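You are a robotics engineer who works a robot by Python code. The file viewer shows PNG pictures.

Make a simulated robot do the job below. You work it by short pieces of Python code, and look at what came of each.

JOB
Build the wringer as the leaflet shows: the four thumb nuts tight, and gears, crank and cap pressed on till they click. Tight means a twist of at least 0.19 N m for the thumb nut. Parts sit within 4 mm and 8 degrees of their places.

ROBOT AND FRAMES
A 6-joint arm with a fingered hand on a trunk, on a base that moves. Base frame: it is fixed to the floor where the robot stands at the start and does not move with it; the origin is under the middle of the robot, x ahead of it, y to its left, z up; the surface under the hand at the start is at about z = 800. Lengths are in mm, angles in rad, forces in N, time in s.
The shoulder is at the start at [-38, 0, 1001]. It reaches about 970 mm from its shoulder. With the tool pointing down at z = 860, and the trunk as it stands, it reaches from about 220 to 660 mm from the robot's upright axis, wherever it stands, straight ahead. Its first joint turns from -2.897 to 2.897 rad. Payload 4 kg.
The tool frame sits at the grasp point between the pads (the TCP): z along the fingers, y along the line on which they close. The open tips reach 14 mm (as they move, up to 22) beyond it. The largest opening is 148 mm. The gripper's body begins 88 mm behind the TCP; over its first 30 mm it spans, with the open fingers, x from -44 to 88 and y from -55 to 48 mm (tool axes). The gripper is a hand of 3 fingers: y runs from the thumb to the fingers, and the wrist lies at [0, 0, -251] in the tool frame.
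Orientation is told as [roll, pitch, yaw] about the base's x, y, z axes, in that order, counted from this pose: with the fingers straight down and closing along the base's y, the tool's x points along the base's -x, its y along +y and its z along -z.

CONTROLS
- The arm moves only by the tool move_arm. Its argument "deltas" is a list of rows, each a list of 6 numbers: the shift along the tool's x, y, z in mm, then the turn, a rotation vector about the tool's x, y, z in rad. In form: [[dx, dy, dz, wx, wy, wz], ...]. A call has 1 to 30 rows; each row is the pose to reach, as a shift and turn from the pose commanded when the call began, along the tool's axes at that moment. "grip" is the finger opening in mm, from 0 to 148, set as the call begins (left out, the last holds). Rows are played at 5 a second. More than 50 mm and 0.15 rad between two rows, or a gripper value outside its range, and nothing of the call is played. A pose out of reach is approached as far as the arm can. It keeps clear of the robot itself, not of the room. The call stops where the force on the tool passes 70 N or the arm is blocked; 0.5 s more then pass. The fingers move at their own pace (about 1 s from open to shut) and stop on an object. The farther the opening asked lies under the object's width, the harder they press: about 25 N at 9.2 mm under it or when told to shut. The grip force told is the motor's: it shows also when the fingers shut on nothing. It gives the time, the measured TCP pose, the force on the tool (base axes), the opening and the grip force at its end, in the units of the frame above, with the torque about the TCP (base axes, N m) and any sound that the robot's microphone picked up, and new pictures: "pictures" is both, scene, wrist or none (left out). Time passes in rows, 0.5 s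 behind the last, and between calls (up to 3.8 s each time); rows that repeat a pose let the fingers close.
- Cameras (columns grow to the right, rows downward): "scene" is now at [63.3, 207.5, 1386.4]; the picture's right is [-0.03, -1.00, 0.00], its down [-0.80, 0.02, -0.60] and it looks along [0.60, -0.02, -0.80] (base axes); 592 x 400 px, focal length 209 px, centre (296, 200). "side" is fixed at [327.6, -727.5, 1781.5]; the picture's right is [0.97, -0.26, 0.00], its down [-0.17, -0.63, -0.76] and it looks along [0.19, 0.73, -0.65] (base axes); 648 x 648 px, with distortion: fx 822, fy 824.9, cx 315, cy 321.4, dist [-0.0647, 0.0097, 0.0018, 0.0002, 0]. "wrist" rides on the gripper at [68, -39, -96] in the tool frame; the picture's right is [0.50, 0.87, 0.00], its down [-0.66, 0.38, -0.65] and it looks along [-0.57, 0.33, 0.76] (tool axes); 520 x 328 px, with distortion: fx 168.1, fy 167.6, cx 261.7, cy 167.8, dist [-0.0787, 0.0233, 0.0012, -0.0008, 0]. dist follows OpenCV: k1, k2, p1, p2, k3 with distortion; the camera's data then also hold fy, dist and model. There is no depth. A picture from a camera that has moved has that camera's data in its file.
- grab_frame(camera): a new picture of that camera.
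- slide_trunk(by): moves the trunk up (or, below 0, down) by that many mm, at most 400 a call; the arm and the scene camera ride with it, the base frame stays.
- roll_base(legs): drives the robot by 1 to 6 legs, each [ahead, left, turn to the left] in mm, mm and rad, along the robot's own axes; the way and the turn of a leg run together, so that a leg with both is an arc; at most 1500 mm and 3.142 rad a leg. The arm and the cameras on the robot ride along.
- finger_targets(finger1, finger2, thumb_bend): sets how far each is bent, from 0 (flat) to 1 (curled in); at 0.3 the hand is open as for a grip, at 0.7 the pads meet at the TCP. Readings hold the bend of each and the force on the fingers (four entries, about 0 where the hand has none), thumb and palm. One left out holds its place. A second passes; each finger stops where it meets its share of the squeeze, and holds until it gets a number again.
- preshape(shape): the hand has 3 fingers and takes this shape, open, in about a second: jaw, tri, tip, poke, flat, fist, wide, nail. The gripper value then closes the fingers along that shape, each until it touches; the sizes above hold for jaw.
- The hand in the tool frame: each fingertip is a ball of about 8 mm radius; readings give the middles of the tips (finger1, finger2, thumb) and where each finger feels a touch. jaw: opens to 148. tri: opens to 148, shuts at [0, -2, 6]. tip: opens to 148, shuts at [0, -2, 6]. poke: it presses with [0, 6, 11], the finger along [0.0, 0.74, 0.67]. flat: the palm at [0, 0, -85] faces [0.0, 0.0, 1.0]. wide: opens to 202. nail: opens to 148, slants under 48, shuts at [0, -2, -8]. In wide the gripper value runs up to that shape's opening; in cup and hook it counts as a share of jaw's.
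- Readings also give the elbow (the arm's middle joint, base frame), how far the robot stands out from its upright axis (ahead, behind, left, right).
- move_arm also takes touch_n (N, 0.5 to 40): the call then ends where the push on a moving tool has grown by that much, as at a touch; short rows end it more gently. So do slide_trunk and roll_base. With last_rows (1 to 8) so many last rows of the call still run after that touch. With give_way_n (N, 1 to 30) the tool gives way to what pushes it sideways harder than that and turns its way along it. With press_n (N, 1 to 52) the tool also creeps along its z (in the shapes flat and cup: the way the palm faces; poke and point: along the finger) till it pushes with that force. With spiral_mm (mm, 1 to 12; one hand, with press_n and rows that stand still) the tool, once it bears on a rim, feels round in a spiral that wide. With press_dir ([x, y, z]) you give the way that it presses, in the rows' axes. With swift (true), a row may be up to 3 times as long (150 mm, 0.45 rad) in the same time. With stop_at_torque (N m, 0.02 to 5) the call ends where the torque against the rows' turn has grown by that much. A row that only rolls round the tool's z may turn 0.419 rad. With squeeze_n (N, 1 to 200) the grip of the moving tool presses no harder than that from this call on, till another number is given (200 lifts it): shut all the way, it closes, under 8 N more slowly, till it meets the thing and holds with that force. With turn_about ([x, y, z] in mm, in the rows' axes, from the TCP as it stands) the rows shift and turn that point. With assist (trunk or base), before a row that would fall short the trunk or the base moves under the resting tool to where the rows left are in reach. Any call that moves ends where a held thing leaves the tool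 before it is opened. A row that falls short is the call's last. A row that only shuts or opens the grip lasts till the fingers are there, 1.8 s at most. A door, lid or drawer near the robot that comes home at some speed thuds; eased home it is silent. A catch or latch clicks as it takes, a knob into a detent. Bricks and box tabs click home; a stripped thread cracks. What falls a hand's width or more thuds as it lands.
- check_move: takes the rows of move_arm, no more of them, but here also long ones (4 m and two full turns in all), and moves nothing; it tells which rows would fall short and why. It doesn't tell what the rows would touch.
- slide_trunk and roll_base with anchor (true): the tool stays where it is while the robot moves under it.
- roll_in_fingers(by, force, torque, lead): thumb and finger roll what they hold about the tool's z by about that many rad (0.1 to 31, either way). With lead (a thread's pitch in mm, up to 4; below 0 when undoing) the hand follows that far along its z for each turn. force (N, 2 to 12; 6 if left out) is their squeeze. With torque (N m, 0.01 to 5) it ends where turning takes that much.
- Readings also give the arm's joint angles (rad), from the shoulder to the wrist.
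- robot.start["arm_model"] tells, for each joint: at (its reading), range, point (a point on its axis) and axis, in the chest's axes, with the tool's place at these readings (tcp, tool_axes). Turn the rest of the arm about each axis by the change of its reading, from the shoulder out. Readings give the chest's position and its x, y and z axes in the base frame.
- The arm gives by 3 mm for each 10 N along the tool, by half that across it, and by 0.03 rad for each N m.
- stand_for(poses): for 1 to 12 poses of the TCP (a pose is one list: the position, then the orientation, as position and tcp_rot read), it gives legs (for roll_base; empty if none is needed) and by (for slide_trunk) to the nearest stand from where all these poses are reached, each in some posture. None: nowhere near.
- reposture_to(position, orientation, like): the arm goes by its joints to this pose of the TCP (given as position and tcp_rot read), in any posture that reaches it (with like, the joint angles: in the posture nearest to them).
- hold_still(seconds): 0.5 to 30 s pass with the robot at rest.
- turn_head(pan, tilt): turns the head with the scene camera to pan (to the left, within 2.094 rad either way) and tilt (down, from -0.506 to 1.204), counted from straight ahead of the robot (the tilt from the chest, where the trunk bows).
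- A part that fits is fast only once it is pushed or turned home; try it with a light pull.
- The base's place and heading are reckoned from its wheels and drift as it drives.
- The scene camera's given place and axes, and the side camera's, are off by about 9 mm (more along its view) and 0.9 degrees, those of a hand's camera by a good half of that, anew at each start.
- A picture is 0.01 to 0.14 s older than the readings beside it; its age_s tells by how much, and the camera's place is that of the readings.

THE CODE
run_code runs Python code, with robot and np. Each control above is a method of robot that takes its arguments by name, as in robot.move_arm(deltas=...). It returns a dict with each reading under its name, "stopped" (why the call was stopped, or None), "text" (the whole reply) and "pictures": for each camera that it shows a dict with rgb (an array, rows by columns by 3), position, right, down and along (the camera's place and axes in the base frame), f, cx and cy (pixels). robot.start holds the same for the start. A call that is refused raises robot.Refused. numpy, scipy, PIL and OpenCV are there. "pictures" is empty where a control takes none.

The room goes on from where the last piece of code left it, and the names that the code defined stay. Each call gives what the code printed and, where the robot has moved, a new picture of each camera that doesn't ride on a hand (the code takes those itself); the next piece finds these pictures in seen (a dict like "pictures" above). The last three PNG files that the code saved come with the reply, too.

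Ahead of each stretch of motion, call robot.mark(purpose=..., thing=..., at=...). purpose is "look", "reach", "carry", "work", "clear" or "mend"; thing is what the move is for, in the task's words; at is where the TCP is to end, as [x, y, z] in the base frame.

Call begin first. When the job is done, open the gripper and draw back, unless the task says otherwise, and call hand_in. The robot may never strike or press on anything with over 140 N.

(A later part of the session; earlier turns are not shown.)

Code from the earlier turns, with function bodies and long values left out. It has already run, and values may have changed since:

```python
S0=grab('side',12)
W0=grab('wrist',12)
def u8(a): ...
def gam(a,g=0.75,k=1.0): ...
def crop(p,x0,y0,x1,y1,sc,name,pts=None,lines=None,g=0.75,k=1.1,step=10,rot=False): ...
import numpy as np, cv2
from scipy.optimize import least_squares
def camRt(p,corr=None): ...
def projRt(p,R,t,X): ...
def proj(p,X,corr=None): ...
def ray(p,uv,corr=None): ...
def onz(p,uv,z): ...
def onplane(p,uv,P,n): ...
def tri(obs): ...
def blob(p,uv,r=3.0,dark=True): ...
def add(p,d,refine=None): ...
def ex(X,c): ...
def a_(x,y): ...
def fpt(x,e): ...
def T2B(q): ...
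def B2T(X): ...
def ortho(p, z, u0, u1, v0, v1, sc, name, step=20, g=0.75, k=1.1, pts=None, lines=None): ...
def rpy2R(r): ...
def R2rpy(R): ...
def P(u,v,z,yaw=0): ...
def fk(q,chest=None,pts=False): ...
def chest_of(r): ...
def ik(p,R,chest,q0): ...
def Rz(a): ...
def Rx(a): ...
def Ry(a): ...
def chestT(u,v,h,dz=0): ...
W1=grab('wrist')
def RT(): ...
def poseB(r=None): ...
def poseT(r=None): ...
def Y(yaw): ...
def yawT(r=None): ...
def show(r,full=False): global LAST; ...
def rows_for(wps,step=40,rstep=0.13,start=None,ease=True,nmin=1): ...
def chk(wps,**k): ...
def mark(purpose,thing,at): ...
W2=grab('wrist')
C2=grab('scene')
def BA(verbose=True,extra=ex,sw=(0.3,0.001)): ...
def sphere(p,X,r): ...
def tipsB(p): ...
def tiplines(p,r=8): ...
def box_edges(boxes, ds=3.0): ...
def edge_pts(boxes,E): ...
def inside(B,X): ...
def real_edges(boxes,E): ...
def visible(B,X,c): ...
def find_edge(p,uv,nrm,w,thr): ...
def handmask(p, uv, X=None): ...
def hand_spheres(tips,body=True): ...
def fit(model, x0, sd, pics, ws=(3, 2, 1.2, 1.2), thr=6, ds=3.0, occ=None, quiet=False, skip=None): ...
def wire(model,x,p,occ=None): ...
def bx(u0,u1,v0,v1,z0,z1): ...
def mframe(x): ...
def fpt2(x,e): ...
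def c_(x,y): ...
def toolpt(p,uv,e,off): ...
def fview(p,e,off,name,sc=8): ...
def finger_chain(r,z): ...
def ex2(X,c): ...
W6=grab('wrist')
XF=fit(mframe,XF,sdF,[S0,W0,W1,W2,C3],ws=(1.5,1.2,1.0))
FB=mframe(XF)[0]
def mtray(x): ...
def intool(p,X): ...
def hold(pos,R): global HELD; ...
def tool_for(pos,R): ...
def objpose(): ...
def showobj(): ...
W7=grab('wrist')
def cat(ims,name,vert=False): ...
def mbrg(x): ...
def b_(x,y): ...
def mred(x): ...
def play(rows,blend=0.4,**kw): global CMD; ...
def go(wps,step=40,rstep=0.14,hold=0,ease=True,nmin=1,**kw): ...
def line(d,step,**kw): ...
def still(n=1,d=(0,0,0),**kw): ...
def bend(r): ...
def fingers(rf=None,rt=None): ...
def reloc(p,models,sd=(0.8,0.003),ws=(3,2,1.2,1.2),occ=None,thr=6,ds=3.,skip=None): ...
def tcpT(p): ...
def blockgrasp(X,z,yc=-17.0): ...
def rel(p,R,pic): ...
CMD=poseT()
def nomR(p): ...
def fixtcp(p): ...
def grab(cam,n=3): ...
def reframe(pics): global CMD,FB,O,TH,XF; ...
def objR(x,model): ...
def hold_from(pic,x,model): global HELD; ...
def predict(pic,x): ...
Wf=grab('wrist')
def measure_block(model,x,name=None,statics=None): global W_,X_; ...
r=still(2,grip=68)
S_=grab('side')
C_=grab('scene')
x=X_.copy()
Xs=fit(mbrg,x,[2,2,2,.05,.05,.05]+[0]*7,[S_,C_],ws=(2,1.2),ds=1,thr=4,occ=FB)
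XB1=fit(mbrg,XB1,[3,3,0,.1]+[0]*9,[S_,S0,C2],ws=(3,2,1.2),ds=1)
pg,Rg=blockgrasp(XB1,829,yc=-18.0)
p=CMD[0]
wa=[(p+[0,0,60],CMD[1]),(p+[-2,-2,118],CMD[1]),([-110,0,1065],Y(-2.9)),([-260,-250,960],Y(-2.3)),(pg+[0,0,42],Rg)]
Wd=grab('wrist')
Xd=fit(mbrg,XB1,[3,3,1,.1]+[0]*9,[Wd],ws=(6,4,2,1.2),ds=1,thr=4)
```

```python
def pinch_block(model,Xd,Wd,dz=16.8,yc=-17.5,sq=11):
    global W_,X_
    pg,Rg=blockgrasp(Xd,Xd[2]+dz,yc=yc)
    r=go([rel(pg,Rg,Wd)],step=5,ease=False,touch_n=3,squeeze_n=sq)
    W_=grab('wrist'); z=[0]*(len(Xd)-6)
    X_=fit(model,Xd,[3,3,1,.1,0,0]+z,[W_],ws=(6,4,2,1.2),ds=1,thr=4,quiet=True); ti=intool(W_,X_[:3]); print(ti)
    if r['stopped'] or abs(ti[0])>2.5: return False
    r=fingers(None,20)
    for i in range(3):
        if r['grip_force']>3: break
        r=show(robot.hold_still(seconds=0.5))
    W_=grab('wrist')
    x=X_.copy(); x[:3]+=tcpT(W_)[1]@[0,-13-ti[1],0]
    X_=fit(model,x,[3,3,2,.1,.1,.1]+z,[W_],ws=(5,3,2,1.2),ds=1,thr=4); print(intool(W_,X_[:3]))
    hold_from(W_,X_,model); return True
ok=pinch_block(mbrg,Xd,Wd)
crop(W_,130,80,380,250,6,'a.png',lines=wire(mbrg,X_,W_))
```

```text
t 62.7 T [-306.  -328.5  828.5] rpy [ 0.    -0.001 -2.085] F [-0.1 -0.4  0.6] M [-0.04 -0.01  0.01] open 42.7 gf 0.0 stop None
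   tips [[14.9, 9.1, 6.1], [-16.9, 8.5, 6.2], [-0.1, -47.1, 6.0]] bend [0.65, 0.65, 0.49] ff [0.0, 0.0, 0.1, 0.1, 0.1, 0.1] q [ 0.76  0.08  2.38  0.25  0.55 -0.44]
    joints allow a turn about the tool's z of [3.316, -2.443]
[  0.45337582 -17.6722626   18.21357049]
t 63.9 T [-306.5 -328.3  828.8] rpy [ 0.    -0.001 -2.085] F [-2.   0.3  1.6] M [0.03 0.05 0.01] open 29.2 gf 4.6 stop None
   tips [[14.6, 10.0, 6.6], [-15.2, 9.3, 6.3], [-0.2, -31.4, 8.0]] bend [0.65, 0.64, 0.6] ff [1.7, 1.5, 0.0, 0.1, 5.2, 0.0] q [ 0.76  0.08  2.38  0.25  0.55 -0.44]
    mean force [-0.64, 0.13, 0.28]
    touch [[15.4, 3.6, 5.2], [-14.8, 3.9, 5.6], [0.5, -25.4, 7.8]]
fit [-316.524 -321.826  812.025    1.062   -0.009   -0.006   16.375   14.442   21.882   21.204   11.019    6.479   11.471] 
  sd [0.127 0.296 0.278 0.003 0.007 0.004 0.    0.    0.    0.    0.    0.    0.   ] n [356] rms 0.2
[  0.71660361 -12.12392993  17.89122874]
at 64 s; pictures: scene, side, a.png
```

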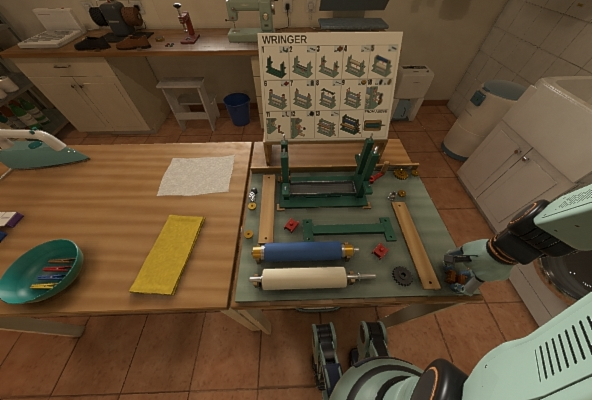

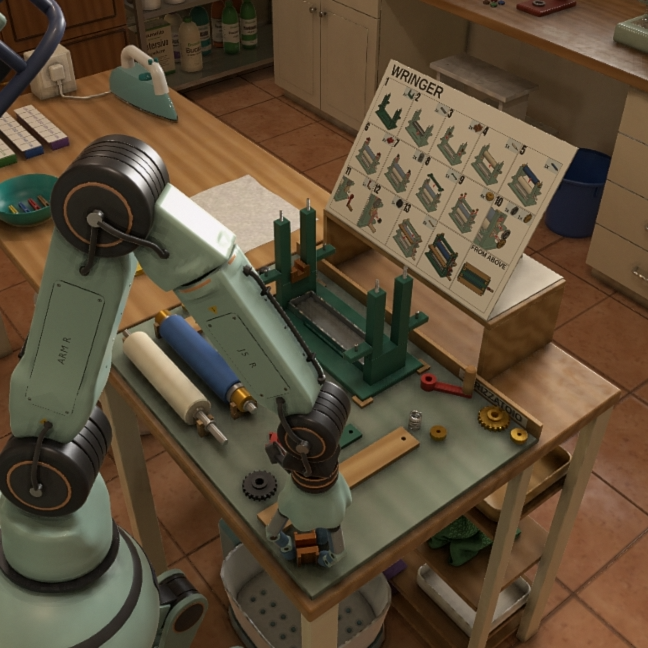

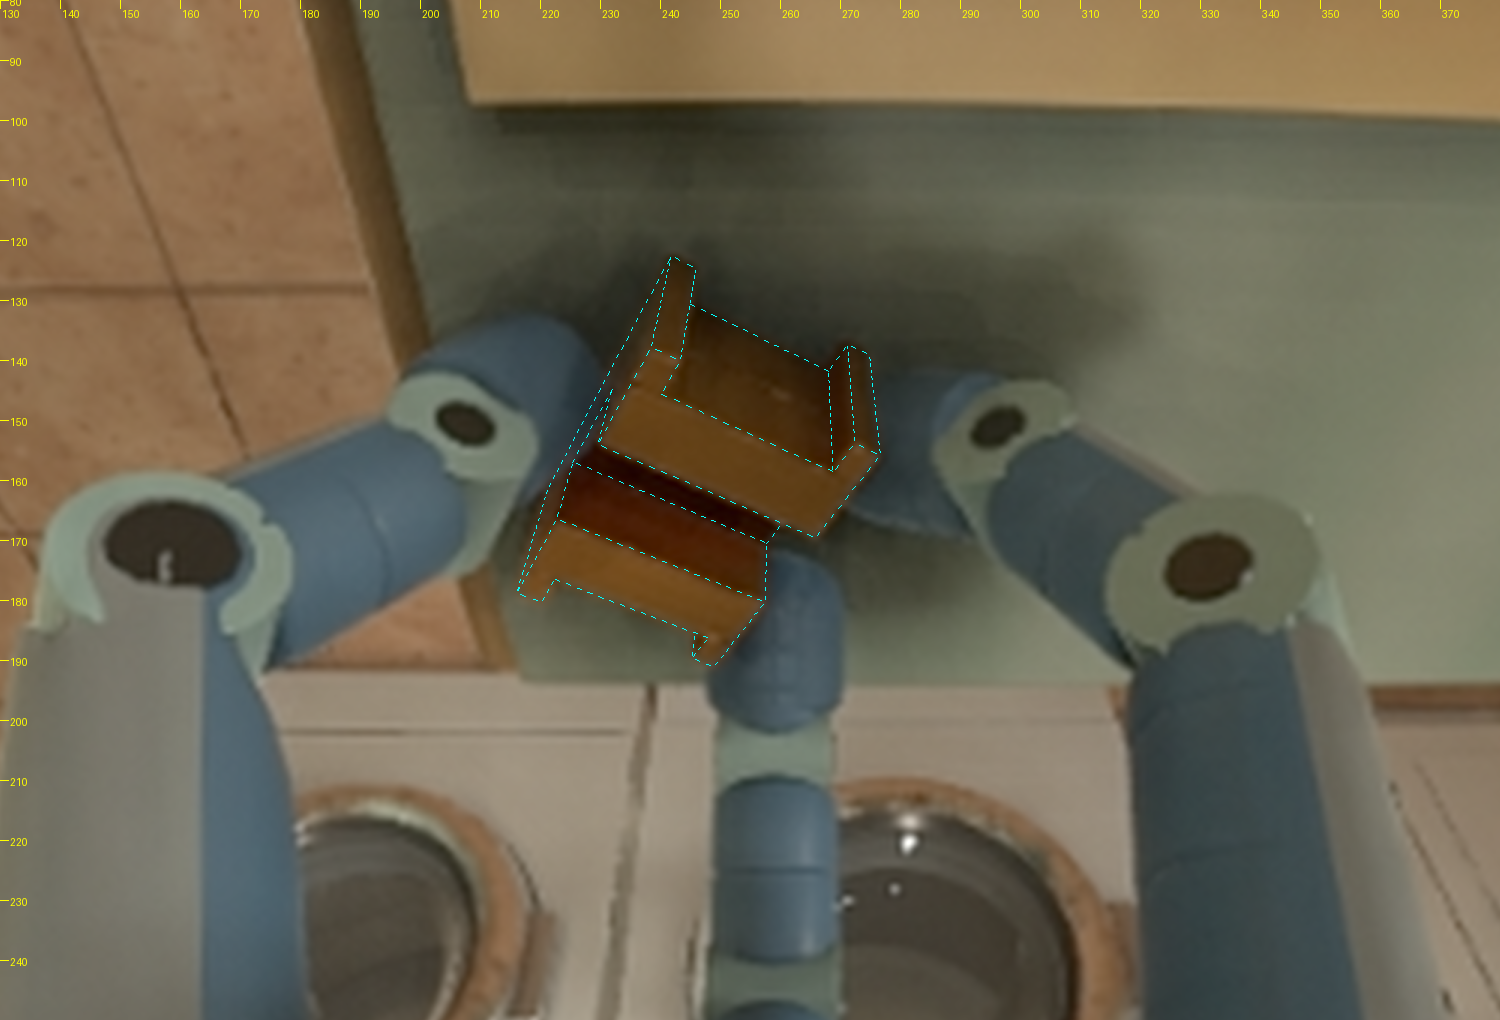

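```python
pt,Rt=tool_for([0,-125,1024],Rz(0)); print(pt)
mark('carry','bearing block',pt-[0,0,90])
p=CMD[0]
wa=[(p+[0,0,50],CMD[1]),([-200,-260,1000],Y(-2.5)),([-70,-175,1078],Y(-2.95)),(pt+[0,0,32],Rt),(pt,Rt)]
chk(wa); go(wa)
measure_block(mbrg,X_,'a.png')
if np.abs(X_[:2]-[0,-125]).max()<5:
    go([rel(*tool_for([0,-125,1015],Rz(0)),W_)],step=4)
    measure_block(mbrg,X_,'a.png')
```

```text
[  -0.58333378 -137.2577525  1041.80467604]
14 every row is in reach
fingertips at the last pose, as now bent (base frame): [[721.0, 210.0, 1034.0], [693.0, 198.0, 1034.0], [691.0, 242.0, 1032.0]]
t 67.2 T [   1.6 -137.2 1041.5] rpy [-0.007 -0.013  3.135] F [ 0.2  0.4 -1.5] M [-0.03 -0.02 -0.01] open 28.0 gf 6.6 stop None
   tips [[16.5, 7.9, 5.8], [-14.0, 7.7, 7.0], [-0.1, -33.0, 8.5]] bend [0.65, 0.65, 0.6] ff [3.1, 3.5, 0.0, 0.0, 6.7, 0.1] q [0.06 0.3  1.23 0.02 1.42 1.52]
    touch [[16.0, 1.7, 5.8], [-15.3, 2.0, 6.5], [-0.1, -27.0, 8.8]]
    joints allow a turn about the tool's z of [1.396, -4.538]
reloc n 837 rms 0.39 dTCP [-1.57 -0.34 -0.67] drot [ 0.004  -0.0011 -0.0037]
obj [   2.064 -124.883 1021.857    0.013   -0.02    -0.036] in tool [  1.71 -13.17  19.05]
t 67.8 T [  -0.5 -139.4 1034.2] rpy [-0.021 -0.052  3.122] F [-0.   0.4 -1.2] M [-0.02  0.02  0.  ] open 28.0 gf 6.5 stop None
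   tips [[16.5, 7.9, 5.8], [-14.0, 7.7, 7.0], [-0.1, -33.0, 8.5]] bend [0.65, 0.65, 0.6] ff [3.2, 3.6, 0.1, 0.0, 6.8, 0.1] q [0.07 0.33 1.21 0.03 1.46 1.53]
    touch [[16.3, 2.7, 5.6], [-13.5, 2.2, 7.3], [0.3, -27.7, 8.6]]
    joints allow a turn about the tool's z of [1.396, -4.538]
reloc n 804 rms 0.4 dTCP [-0.78 -0.46 -0.56] drot [ 0.0021 -0.0069 -0.0003]
obj [  -0.    -126.133 1014.932    0.001   -0.005   -0.002] in tool [  1.5  -13.08  19.37]
at 68 s; pictures: scene, side, a.png
```

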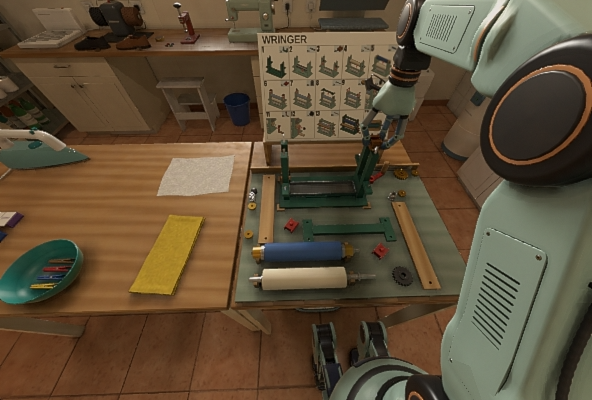

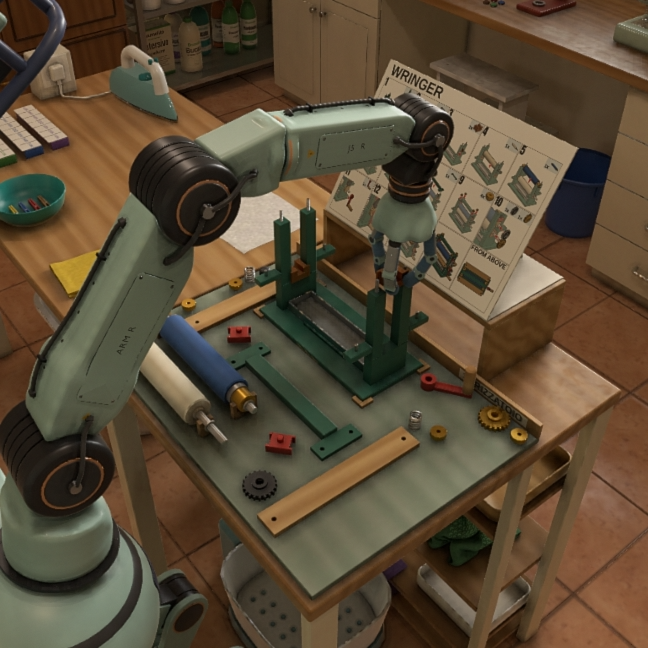

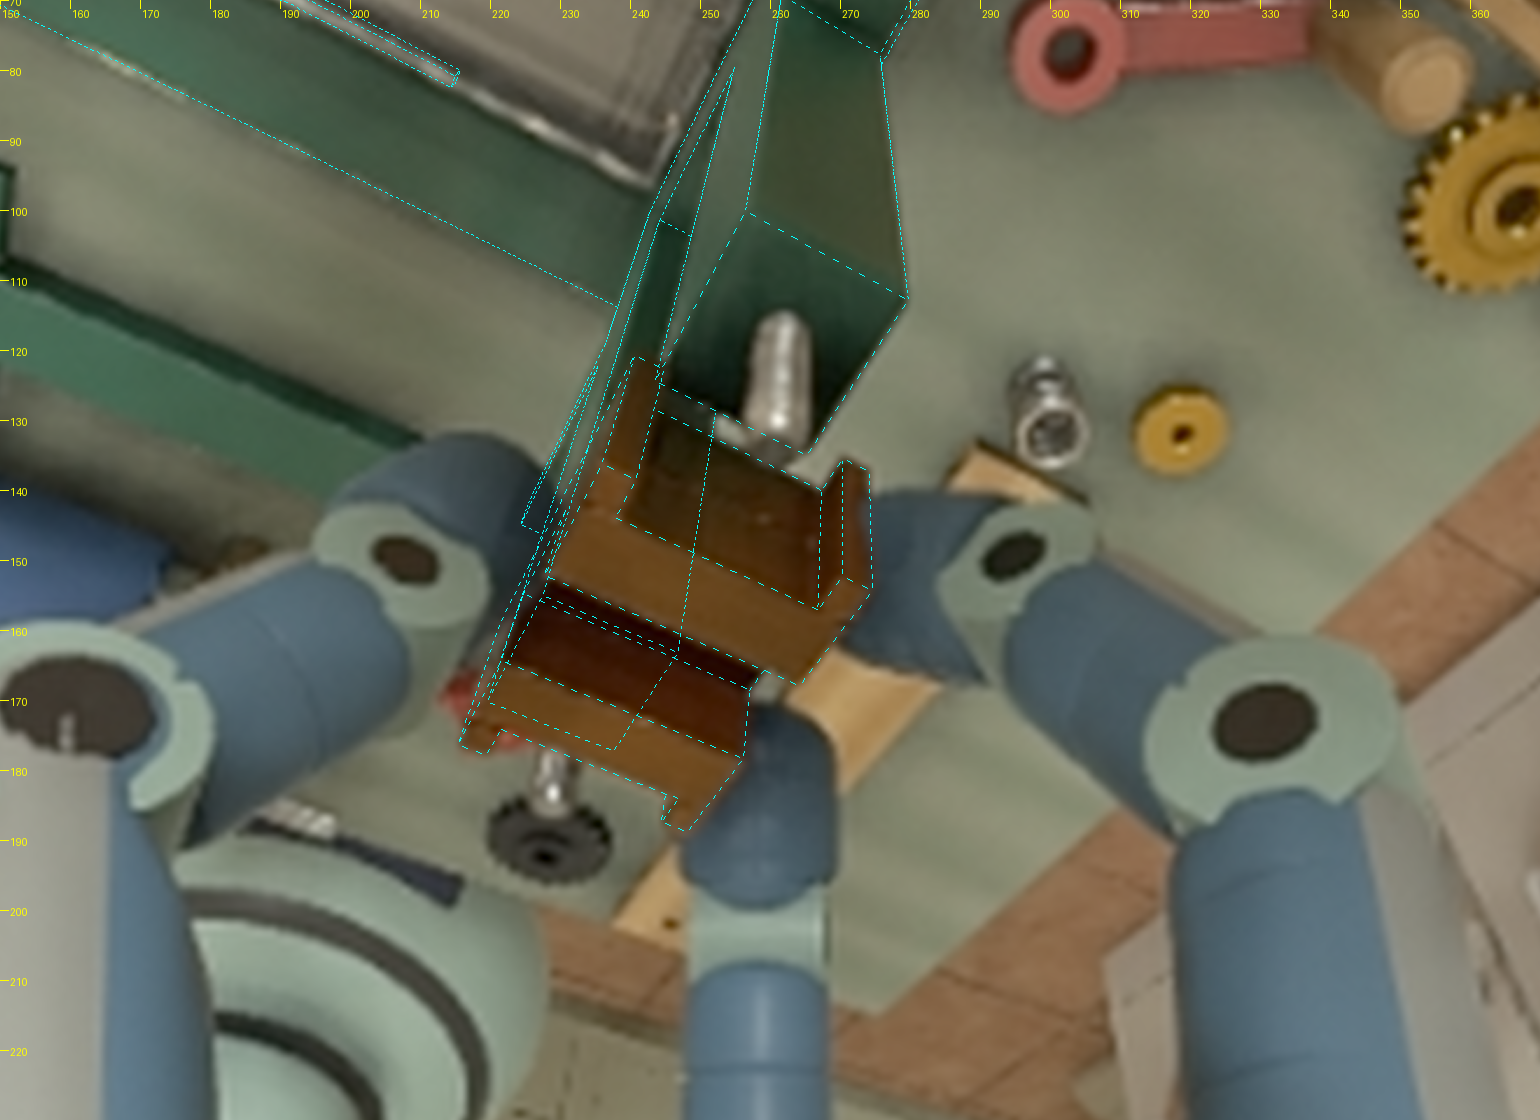

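```python
PIC={'R_top':W_,'L_top':Wf}
r=go([rel(*tool_for([0,-125,1013.5],Rz(0)),W_),rel(*tool_for([0,-125,1002],Rz(0)),W_)],step=1.5,ease=False,touch_n=2.5)
if not r['stopped']:
    r=line([0,0,-(CMD[0][2]-953)],5,touch_n=3)
measure_block(mbrg,X_,None); PIC['R_low']=W_
crop(W_,0,0,520,328,3,'b.png',lines=wire(mbrg,X_,W_,FB),step=20)
```

```text
t 70.1 T [  -1.2 -135.8 1021.6] rpy [-0.029 -0.055  3.123] F [ 0.4 -0.1 -1.7] M [-0.03  0.01  0.03] open 28.0 gf 6.9 stop None
   tips [[16.5, 7.9, 5.8], [-14.0, 7.7, 7.0], [-0.1, -33.0, 8.5]] bend [0.65, 0.65, 0.6] ff [3.3, 3.6, 0.0, 0.0, 6.9, 0.0] q [0.07 0.33 1.24 0.04 1.42 1.52]
    touch [[15.7, 2.1, 5.9], [-13.7, 1.5, 6.4], [-0.2, -27.4, 9.0]]
    joints allow a turn about the tool's z of [1.396, -4.538]
t 73.2 T [   0.  -137.   951.5] rpy [-0.029 -0.055  3.123] F [-0.4  0.6 -2.3] M [-0.02 -0.02  0.  ] open 28.1 gf 7.0 stop None
   tips [[16.5, 7.9, 5.8], [-14.0, 7.7, 7.0], [-0.1, -33.0, 8.5]] bend [0.65, 0.65, 0.6] ff [3.3, 3.3, 0.1, 0.1, 6.9, 0.0] q [0.07 0.37 1.38 0.04 1.24 1.52]
    touch [[16.8, 1.9, 6.1], [-15.2, 1.8, 6.5], [0.3, -27.9, 9.1]]
    joints allow a turn about the tool's z of [1.396, -4.538]
reloc n 640 rms 0.44 dTCP [-1.93 -0.95 -0.4 ] drot [ 0.0022 -0.0017 -0.0037]
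obj [   1.098 -125.087  933.965    0.003   -0.013   -0.005] in tool [  3.34 -13.04  17.15]
at 73 s; pictures: scene, side, b.png
```

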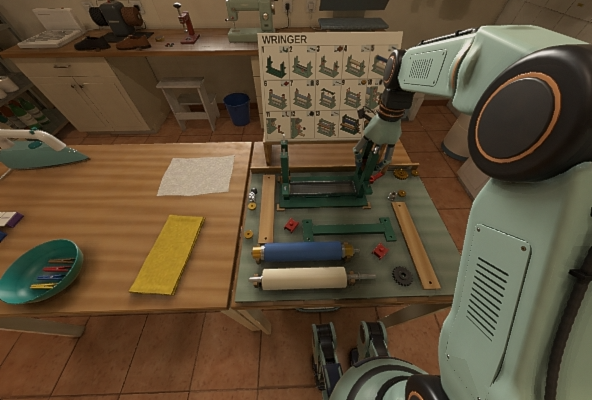

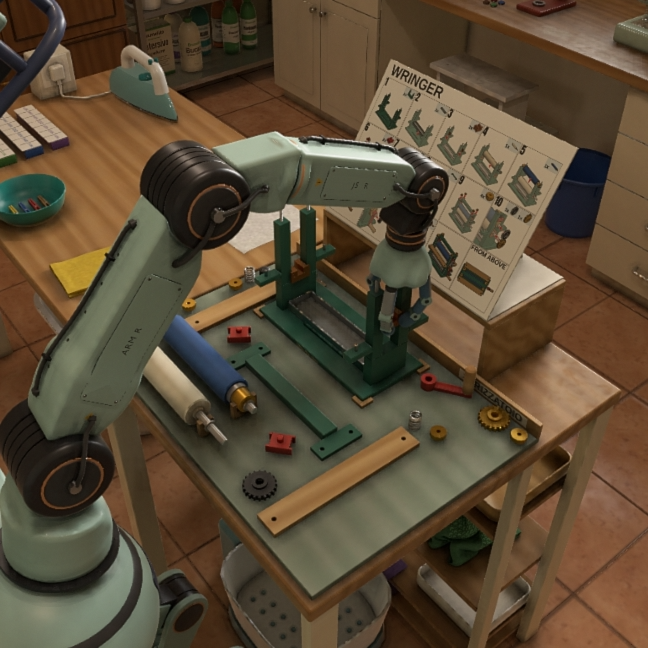

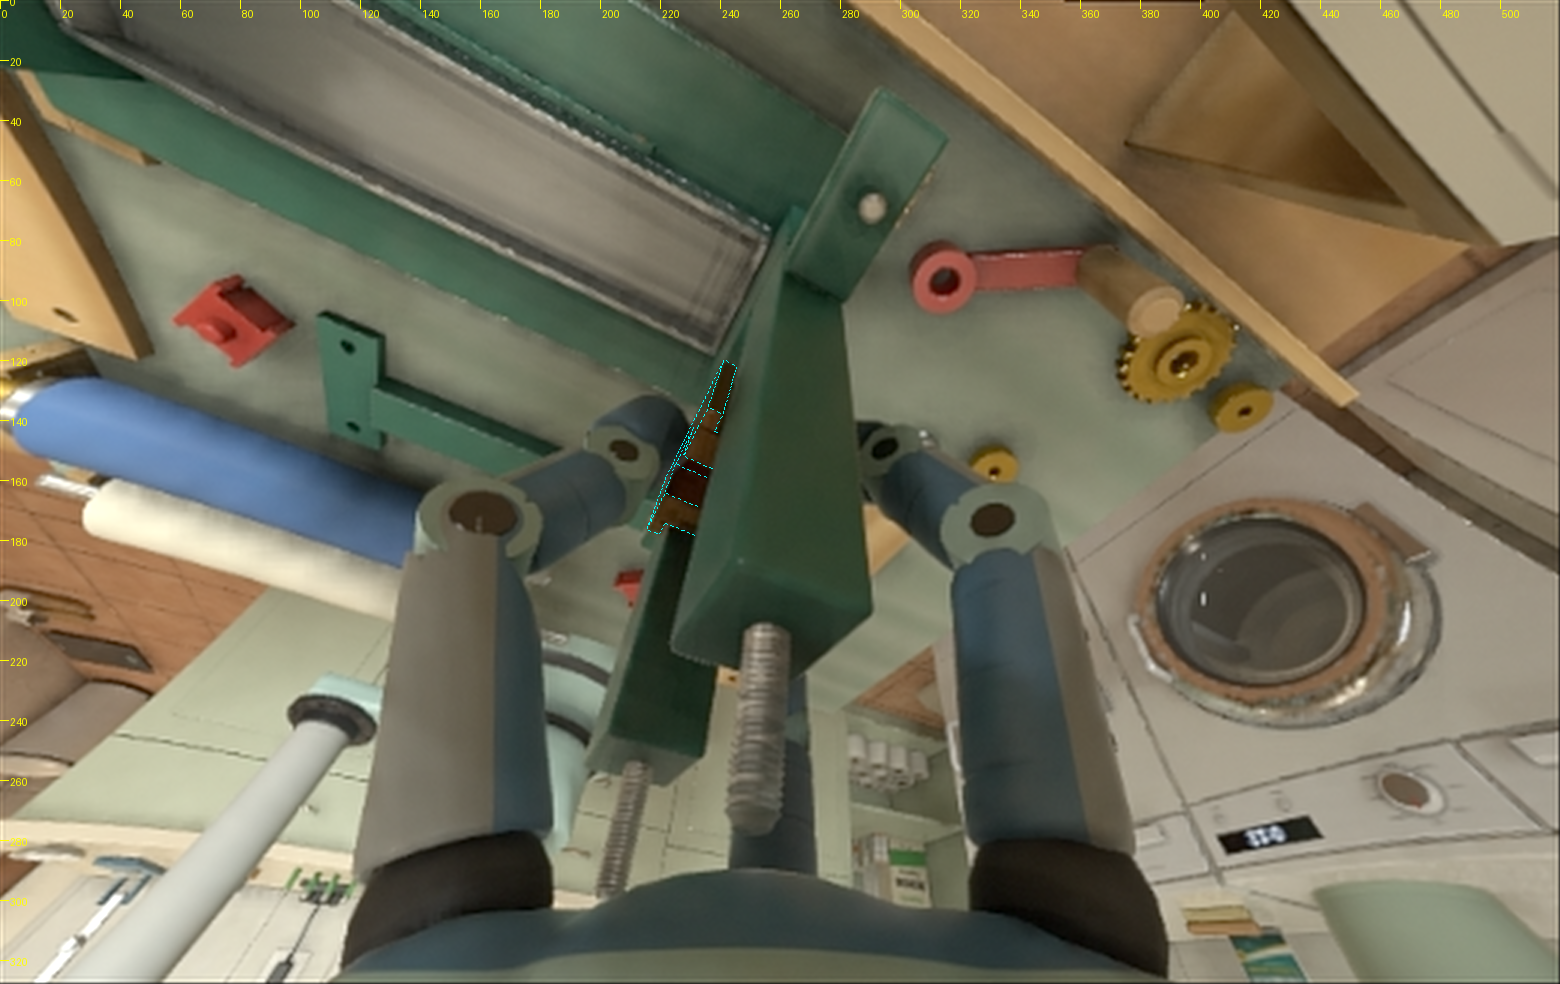

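```python
mark('clear','bearing block',[0,-137,1060])
r=still(2,grip=68)
S_=grab('side'); C_=grab('scene')
x=X_.copy(); x[:6]=[0,-125,881,0,0,0]
XsR=fit(mbrg,x,[2,2,2,.05,.05,.05]+[0]*7,[S_,C_],ws=(2,1.2),ds=1,thr=4,occ=FB)
x[:6]=[0,125,881,0,0,0]
XsL=fit(mbrg,x,[2,2,2,.05,.05,.05]+[0]*7,[S_,C_,PIC['R_top']],ws=(2,1.2),ds=1,thr=4,occ=FB)
lib3=r'''
def cyl_pts(C,c,ds=2.0):
    # C rows (r,s0,s1) along local z ; c camera in local frame. returns descriptors (i,kind,angle,frac)
    D=[]; d=np.hypot(c[0],c[1]); a0=np.arctan2(c[1],c[0])
    for i,(r,s0,s1) in enumerate(C):
        hole=r<0; r=abs(r)
        if d>r and not hole:
            n=max(1,int(abs(s1-s0)/ds))
            for sg in(-1,1):
                for k in range(n): D.append((i,0,a0+sg*np.arccos(r/d),(k+.5)/n))
        n=max(16,int(2*np.pi*r/ds))
        for f in (0,1):
            for k in range(n): D.append((i,1,2*np.pi*k/n,f))
    return np.array(D)
def cyl_xyz(C,D):
    C=np.array(C,float); i=D[:,0].astype(int); r=np.abs(C[i,0]); a=D[:,2]
    X=np.c_[r*np.cos(a),r*np.sin(a),C[i,1]+D[:,3]*(C[i,2]-C[i,1])]
    T=np.where(D[:,1:2]==0,[[0,0,1.]],np.c_[-np.sin(a),np.cos(a),0*a]); return X,T
def cyl_vis(C,X,c):
    d=c-X; d/=np.linalg.norm(d,axis=1)[:,None]; ok=np.ones(len(X),bool)
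    for r,s0,s1 in C:
        if r<0: continue
        r=r-.08; lo,hi=min(s0,s1)+.05,max(s0,s1)-.05
        A=d[:,0]**2+d[:,1]**2+1e-12; B=X[:,0]*d[:,0]+X[:,1]*d[:,1]; Cc=X[:,0]**2+X[:,1]**2-r*r; q=B*B-A*Cc; sq=np.sqrt(np.maximum(q,0))
        dz=np.where(np.abs(d[:,2])<1e-9,1e-9,d[:,2]); z1=(lo-X[:,2])/dz; z2=(hi-X[:,2])/dz
        tn=np.maximum((-B-sq)/A,np.minimum(z1,z2)); tf=np.minimum((-B+sq)/A,np.maximum(z1,z2))
        ok&=~((q>0)&(tn<tf)&(tf>0))
    return ok
def fitc(model,x0,sd,pics,ws=(3,2,1.2,1.2),thr=6,ds=2.0,occ=None,quiet=False,skip=None,mask=True):
    x=np.array(x0,float); sd=np.array(sd,float); fr=sd>0
    for w in ws:
        C,R,t=model(x); data=[]
        for p in pics:
            Rc,tc=camRt(p); c=R.T@(B2T(tc)-t); E=cyl_pts(C,c,ds); X,D=cyl_xyz(C,E); vis=cyl_vis(C,X,c); XT=X@R.T+t; XB=T2B(XT)
            if occ is not None: vis&=visible(occ,XT,B2T(tc))
            if skip is not None: vis&=~skip(X,p)
            dep=(XB-tc)@Rc; vis&=(dep[:,2]>20)&(np.hypot(dep[:,0],dep[:,1])<2.2*dep[:,2])
            uv=proj(p,XB); h,wd=p['rgb'].shape[:2]; vis&=(uv[:,0]>4)&(uv[:,0]<wd-5)&(uv[:,1]>4)&(uv[:,1]<h-5)
            if mask: vis&=~handmask(p,uv,XB)
            if vis.sum()==0: continue
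            tg=proj(p,T2B(XT+D@R.T*.1))-uv; ln=np.linalg.norm(tg,axis=1); tg/=ln[:,None]+1e-12; nr=np.c_[-tg[:,1],tg[:,0]]
            q,ok,g=find_edge(p,uv[vis],nr[vis],w,thr); idx=np.where(vis)[0][ok]
            wt=np.sqrt(np.clip(ln[idx]*10*ds/2,0,1))*np.clip(g[ok]/20,0.3,1)
            data.append((p,Rc,tc,E[idx],q[ok],nr[idx],wt))
        def f(y):
            xx=x.copy(); xx[fr]=y; C,R,t=model(xx)
            return np.concatenate([((projRt(p,Rc,tc,T2B(cyl_xyz(C,E)[0]@R.T+t))-q)*n).sum(1)*wt/.4 for p,Rc,tc,E,q,n,wt in data]+[(y-np.array(x0)[fr])/sd[fr]])
        r=least_squares(f,x[fr],loss='soft_l1',x_scale=sd[fr]); x[fr]=r.x
    s=np.zeros(len(x)); s[fr]=np.sqrt(np.diag(np.linalg.inv(r.jac.T@r.jac)))
    if not quiet: print('fit',x.round(3),'\n  sd',s.round(3),'n',[len(d[3]) for d in data],'rms',round(float(np.sqrt(np.mean(r.fun**2))*.4),2))
    return x
def wirec(model,x,p,occ=None,ds=1.2):
    C,R,t=model(x); Rc,tc=camRt(p); c=R.T@(B2T(tc)-t); X,D=cyl_xyz(C,cyl_pts(C,c,ds)); vis=cyl_vis(C,X,c); XT=X@R.T+t; dep=(T2B(XT)-tc)@Rc
    vis&=(dep[:,2]>20)&(np.hypot(dep[:,0],dep[:,1])<2.2*dep[:,2])
    if occ is not None: vis&=visible(occ,XT,B2T(tc))
    if vis.sum()==0: return []
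    a=proj(p,T2B(XT[vis]-.25*D[vis]@R.T)); b=proj(p,T2B(XT[vis]+.25*D[vis]@R.T))
    return [np.array([i,j]) for i,j in zip(a,b)]
'''
open('lib3.py','w').write(lib3); exec(lib3)
RV=Rx(-np.pi/2)  # local z -> +v
def bb(x,y): return np.array([90+x/6,250+y/6])
print(B2T(tri([(S0,bb(806,1148)),(C2,np.array([230+930/6.4,130+931/6.4])),(W2,np.array([140+207/5.6,290/5.6]))])[0]))
print(B2T(tri([(S0,bb(978,960)),(C2,np.array([230+826/6.4,130+765/6.4])),(W2,np.array([140+528/5.6,338/5.6]))])[0]))
cat([ortho(C2,844,-350,-180,-130,250,4,None,step=10),ortho(W1,844,-350,-180,-130,250,4,None,step=10)],'a.png',True)
cat([ortho(p,844,-340,-190,-130,20,5.3,None,step=10) for p in (W2,W7)],'b.png')
```

```text
t 74.1 T [   0.2 -137.   951.7] rpy [-0.031 -0.053  3.121] F [ 0.8 -0.3  0.2] M [-0.02  0.01  0.  ] open 61.1 gf 0.1 stop None
   tips [[29.7, 16.8, 6.2], [-29.6, 18.5, 6.5], [-0.1, -45.1, 6.5]] bend [0.56, 0.55, 0.52] ff [0.0, 0.1, 0.0, 0.0, 0.0, 0.1] q [0.07 0.37 1.38 0.04 1.24 1.52]
    mean force [-0.22, -0.1, -0.58]
    joints allow a turn about the tool's z of [1.396, -4.538]
fit [   0.005 -125.507  881.861    0.015   -0.039    0.025   16.375   14.442   21.882   21.204   11.019    6.479   11.471] 
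  sd [0.396 0.41  0.408 0.01  0.019 0.017 0.    0.    0.    0.    0.    0.    0.   ] n [215, 240] rms 0.16
fit [  0.295 124.338 881.522   0.022  -0.03   -0.008  16.375  14.442  21.882  21.204  11.019   6.479  11.471] 
  sd [0.228 0.263 0.214 0.01  0.014 0.012 0.    0.    0.    0.    0.    0.    0.   ] n [310, 277, 28] rms 0.16
[-306.529129   -105.51265134  842.0972086 ]
[-234.43913612  -77.5019608   842.12315827]
at 74 s; pictures: scene, side, a.png, b.png
```

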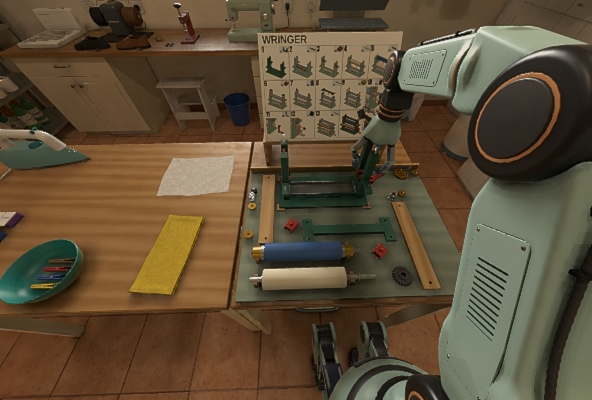

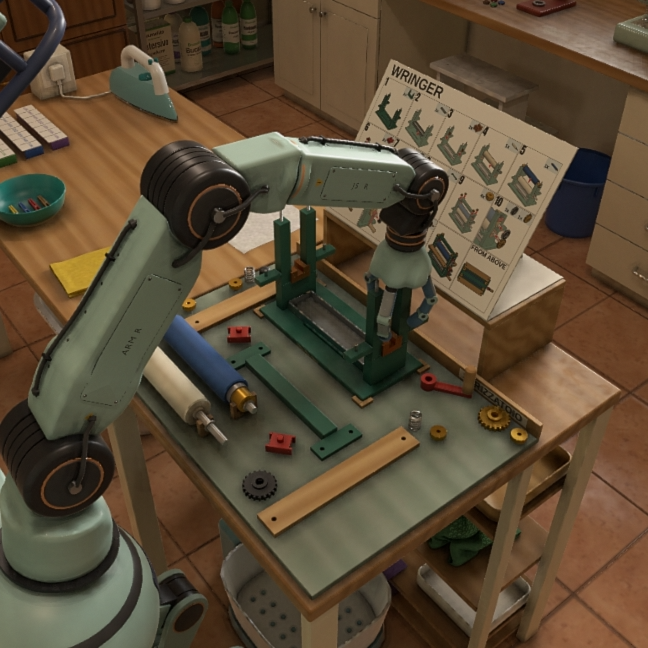

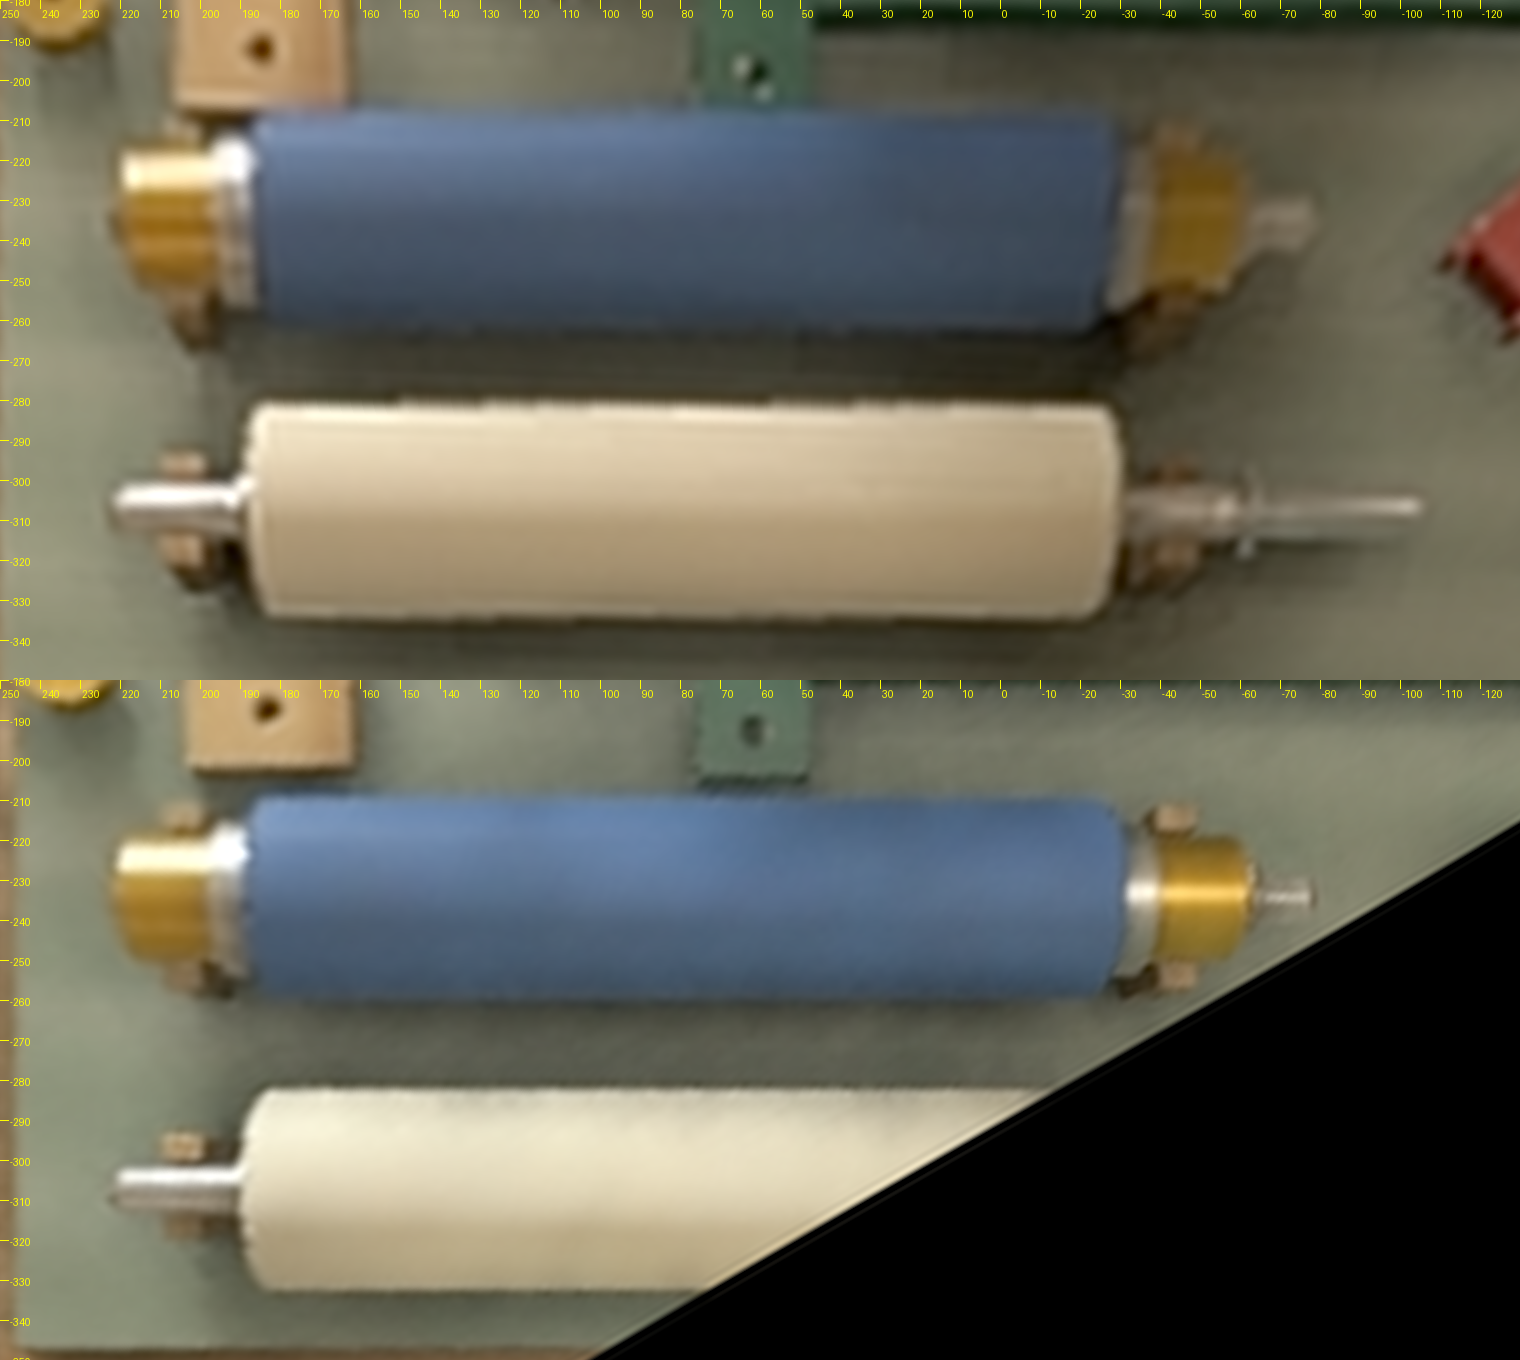

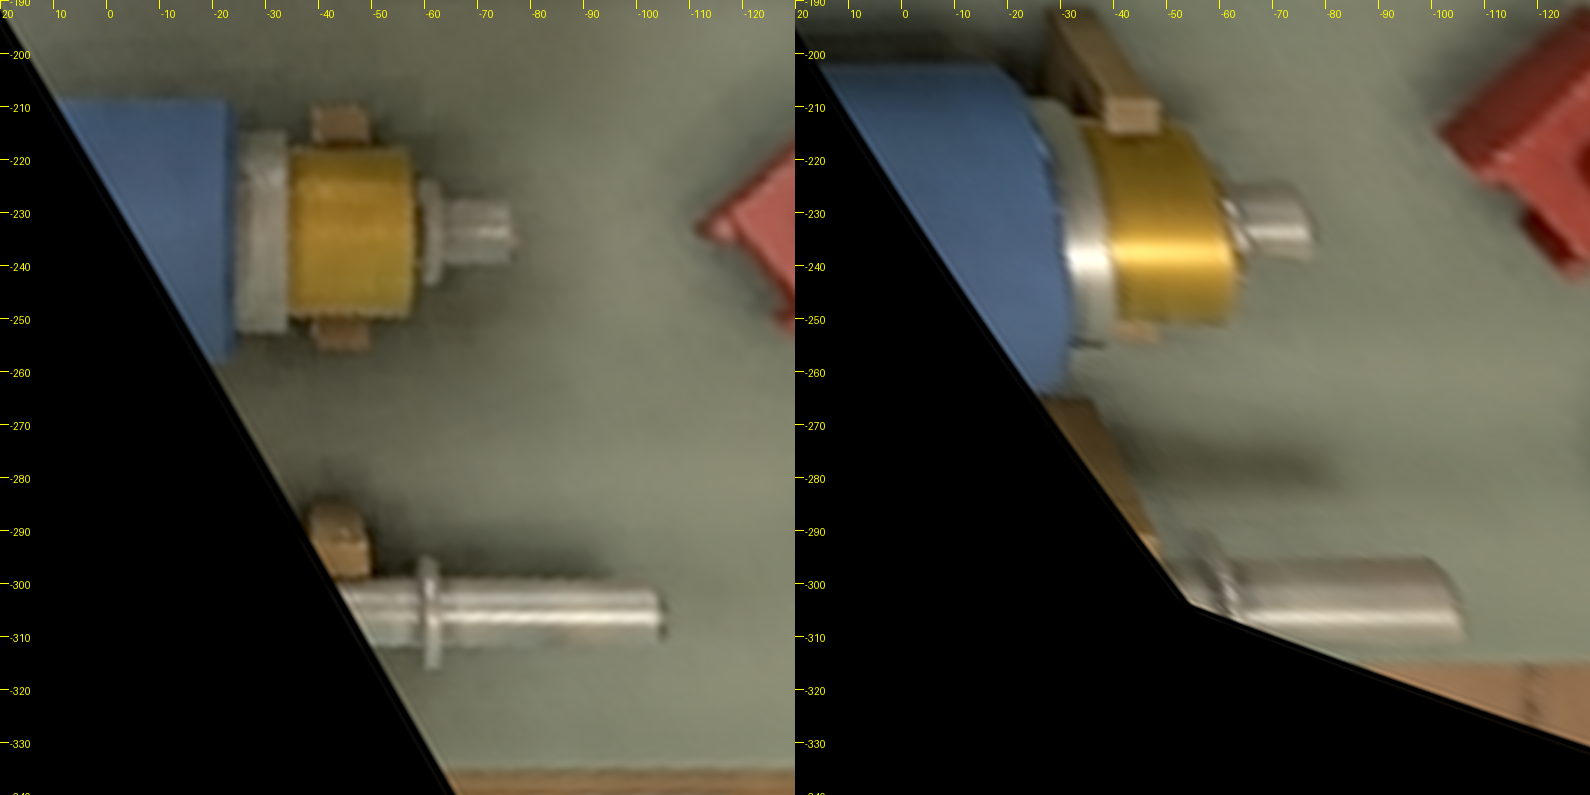

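```python
def mwhite(x):
    u,v,z,th,a,b,r,hl,bs,br,le,c0,c1,re=x
    return [(r,-hl,hl),(br,-bs,bs),(6,-re,le),(10,-c0,-c1)],Rz(th)@Rx(a)@RV,np.array([u,v,z])
def mblue(x):
    u,v,z,th,a,b,r,hl,cs,cr,be,br,le,c0,c1,re=x
    return [(r,-hl,hl),(cr,-cs,cs),(br,-be,be),(6,-re,le),(10,-c0,-c1)],Rz(th)@Rx(a)@RV,np.array([u,v,z])
XW=fitc(mwhite,[-306.5,80.5,842,0,0,0,25,106,109,9,141,140.5,143,186],[2,2,2,.01,.01,0,1,2,2,1,2,2,2,2],[S0,C2,W0,W1,W2,W7],ws=(2,1.5,1.2,1))
XBl=fitc(mblue,[-234.4,80.5,842,0,0,0,25,106,114.5,19,139,16,141,140.5,143,158],[2,2,2,.01,.01,0,1,2,2,1,2,1,2,2,2,2],[S0,C2,W0,W1,W2,W6,W7],ws=(2,1.5,1.2,1))
crop(S0,110,300,270,460,8,'a.png',lines=wirec(mwhite,XW,S0)+wirec(mblue,XBl,S0))
crop(W1,140,0,330,110,8,'b.png',lines=wirec(mwhite,XW,W1)+wirec(mblue,XBl,W1))
crop(W2,160,0,290,70,12,'c.png',lines=wirec(mwhite,XW,W2)+wirec(mblue,XBl,W2))
```

```text
fit [-307.221   79.662  840.288    0.001    0.002    0.      25.129  104.575  108.28     9.101  140.906  139.527  142.158  183.561] 
  sd [0.046 0.12  0.142 0.    0.001 0.    0.041 0.129 0.326 0.291 0.393 0.16  0.174 0.221] n [486, 459, 453, 223, 95, 64] rms 0.23
fit [-234.274   80.067  840.375    0.001    0.003    0.      24.946  104.562  113.953   19.051  136.88    15.747  141.357  139.664  142.47   156.213] 
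  sd [0.059 0.072 0.132 0.001 0.001 0.    0.044 0.099 0.098 0.088 0.108 0.067 0.441 0.139 0.149 0.183] n [532, 522, 501, 497, 214, 170, 173] rms 0.25
at 74 s; pictures: a.png, b.png, c.png
```

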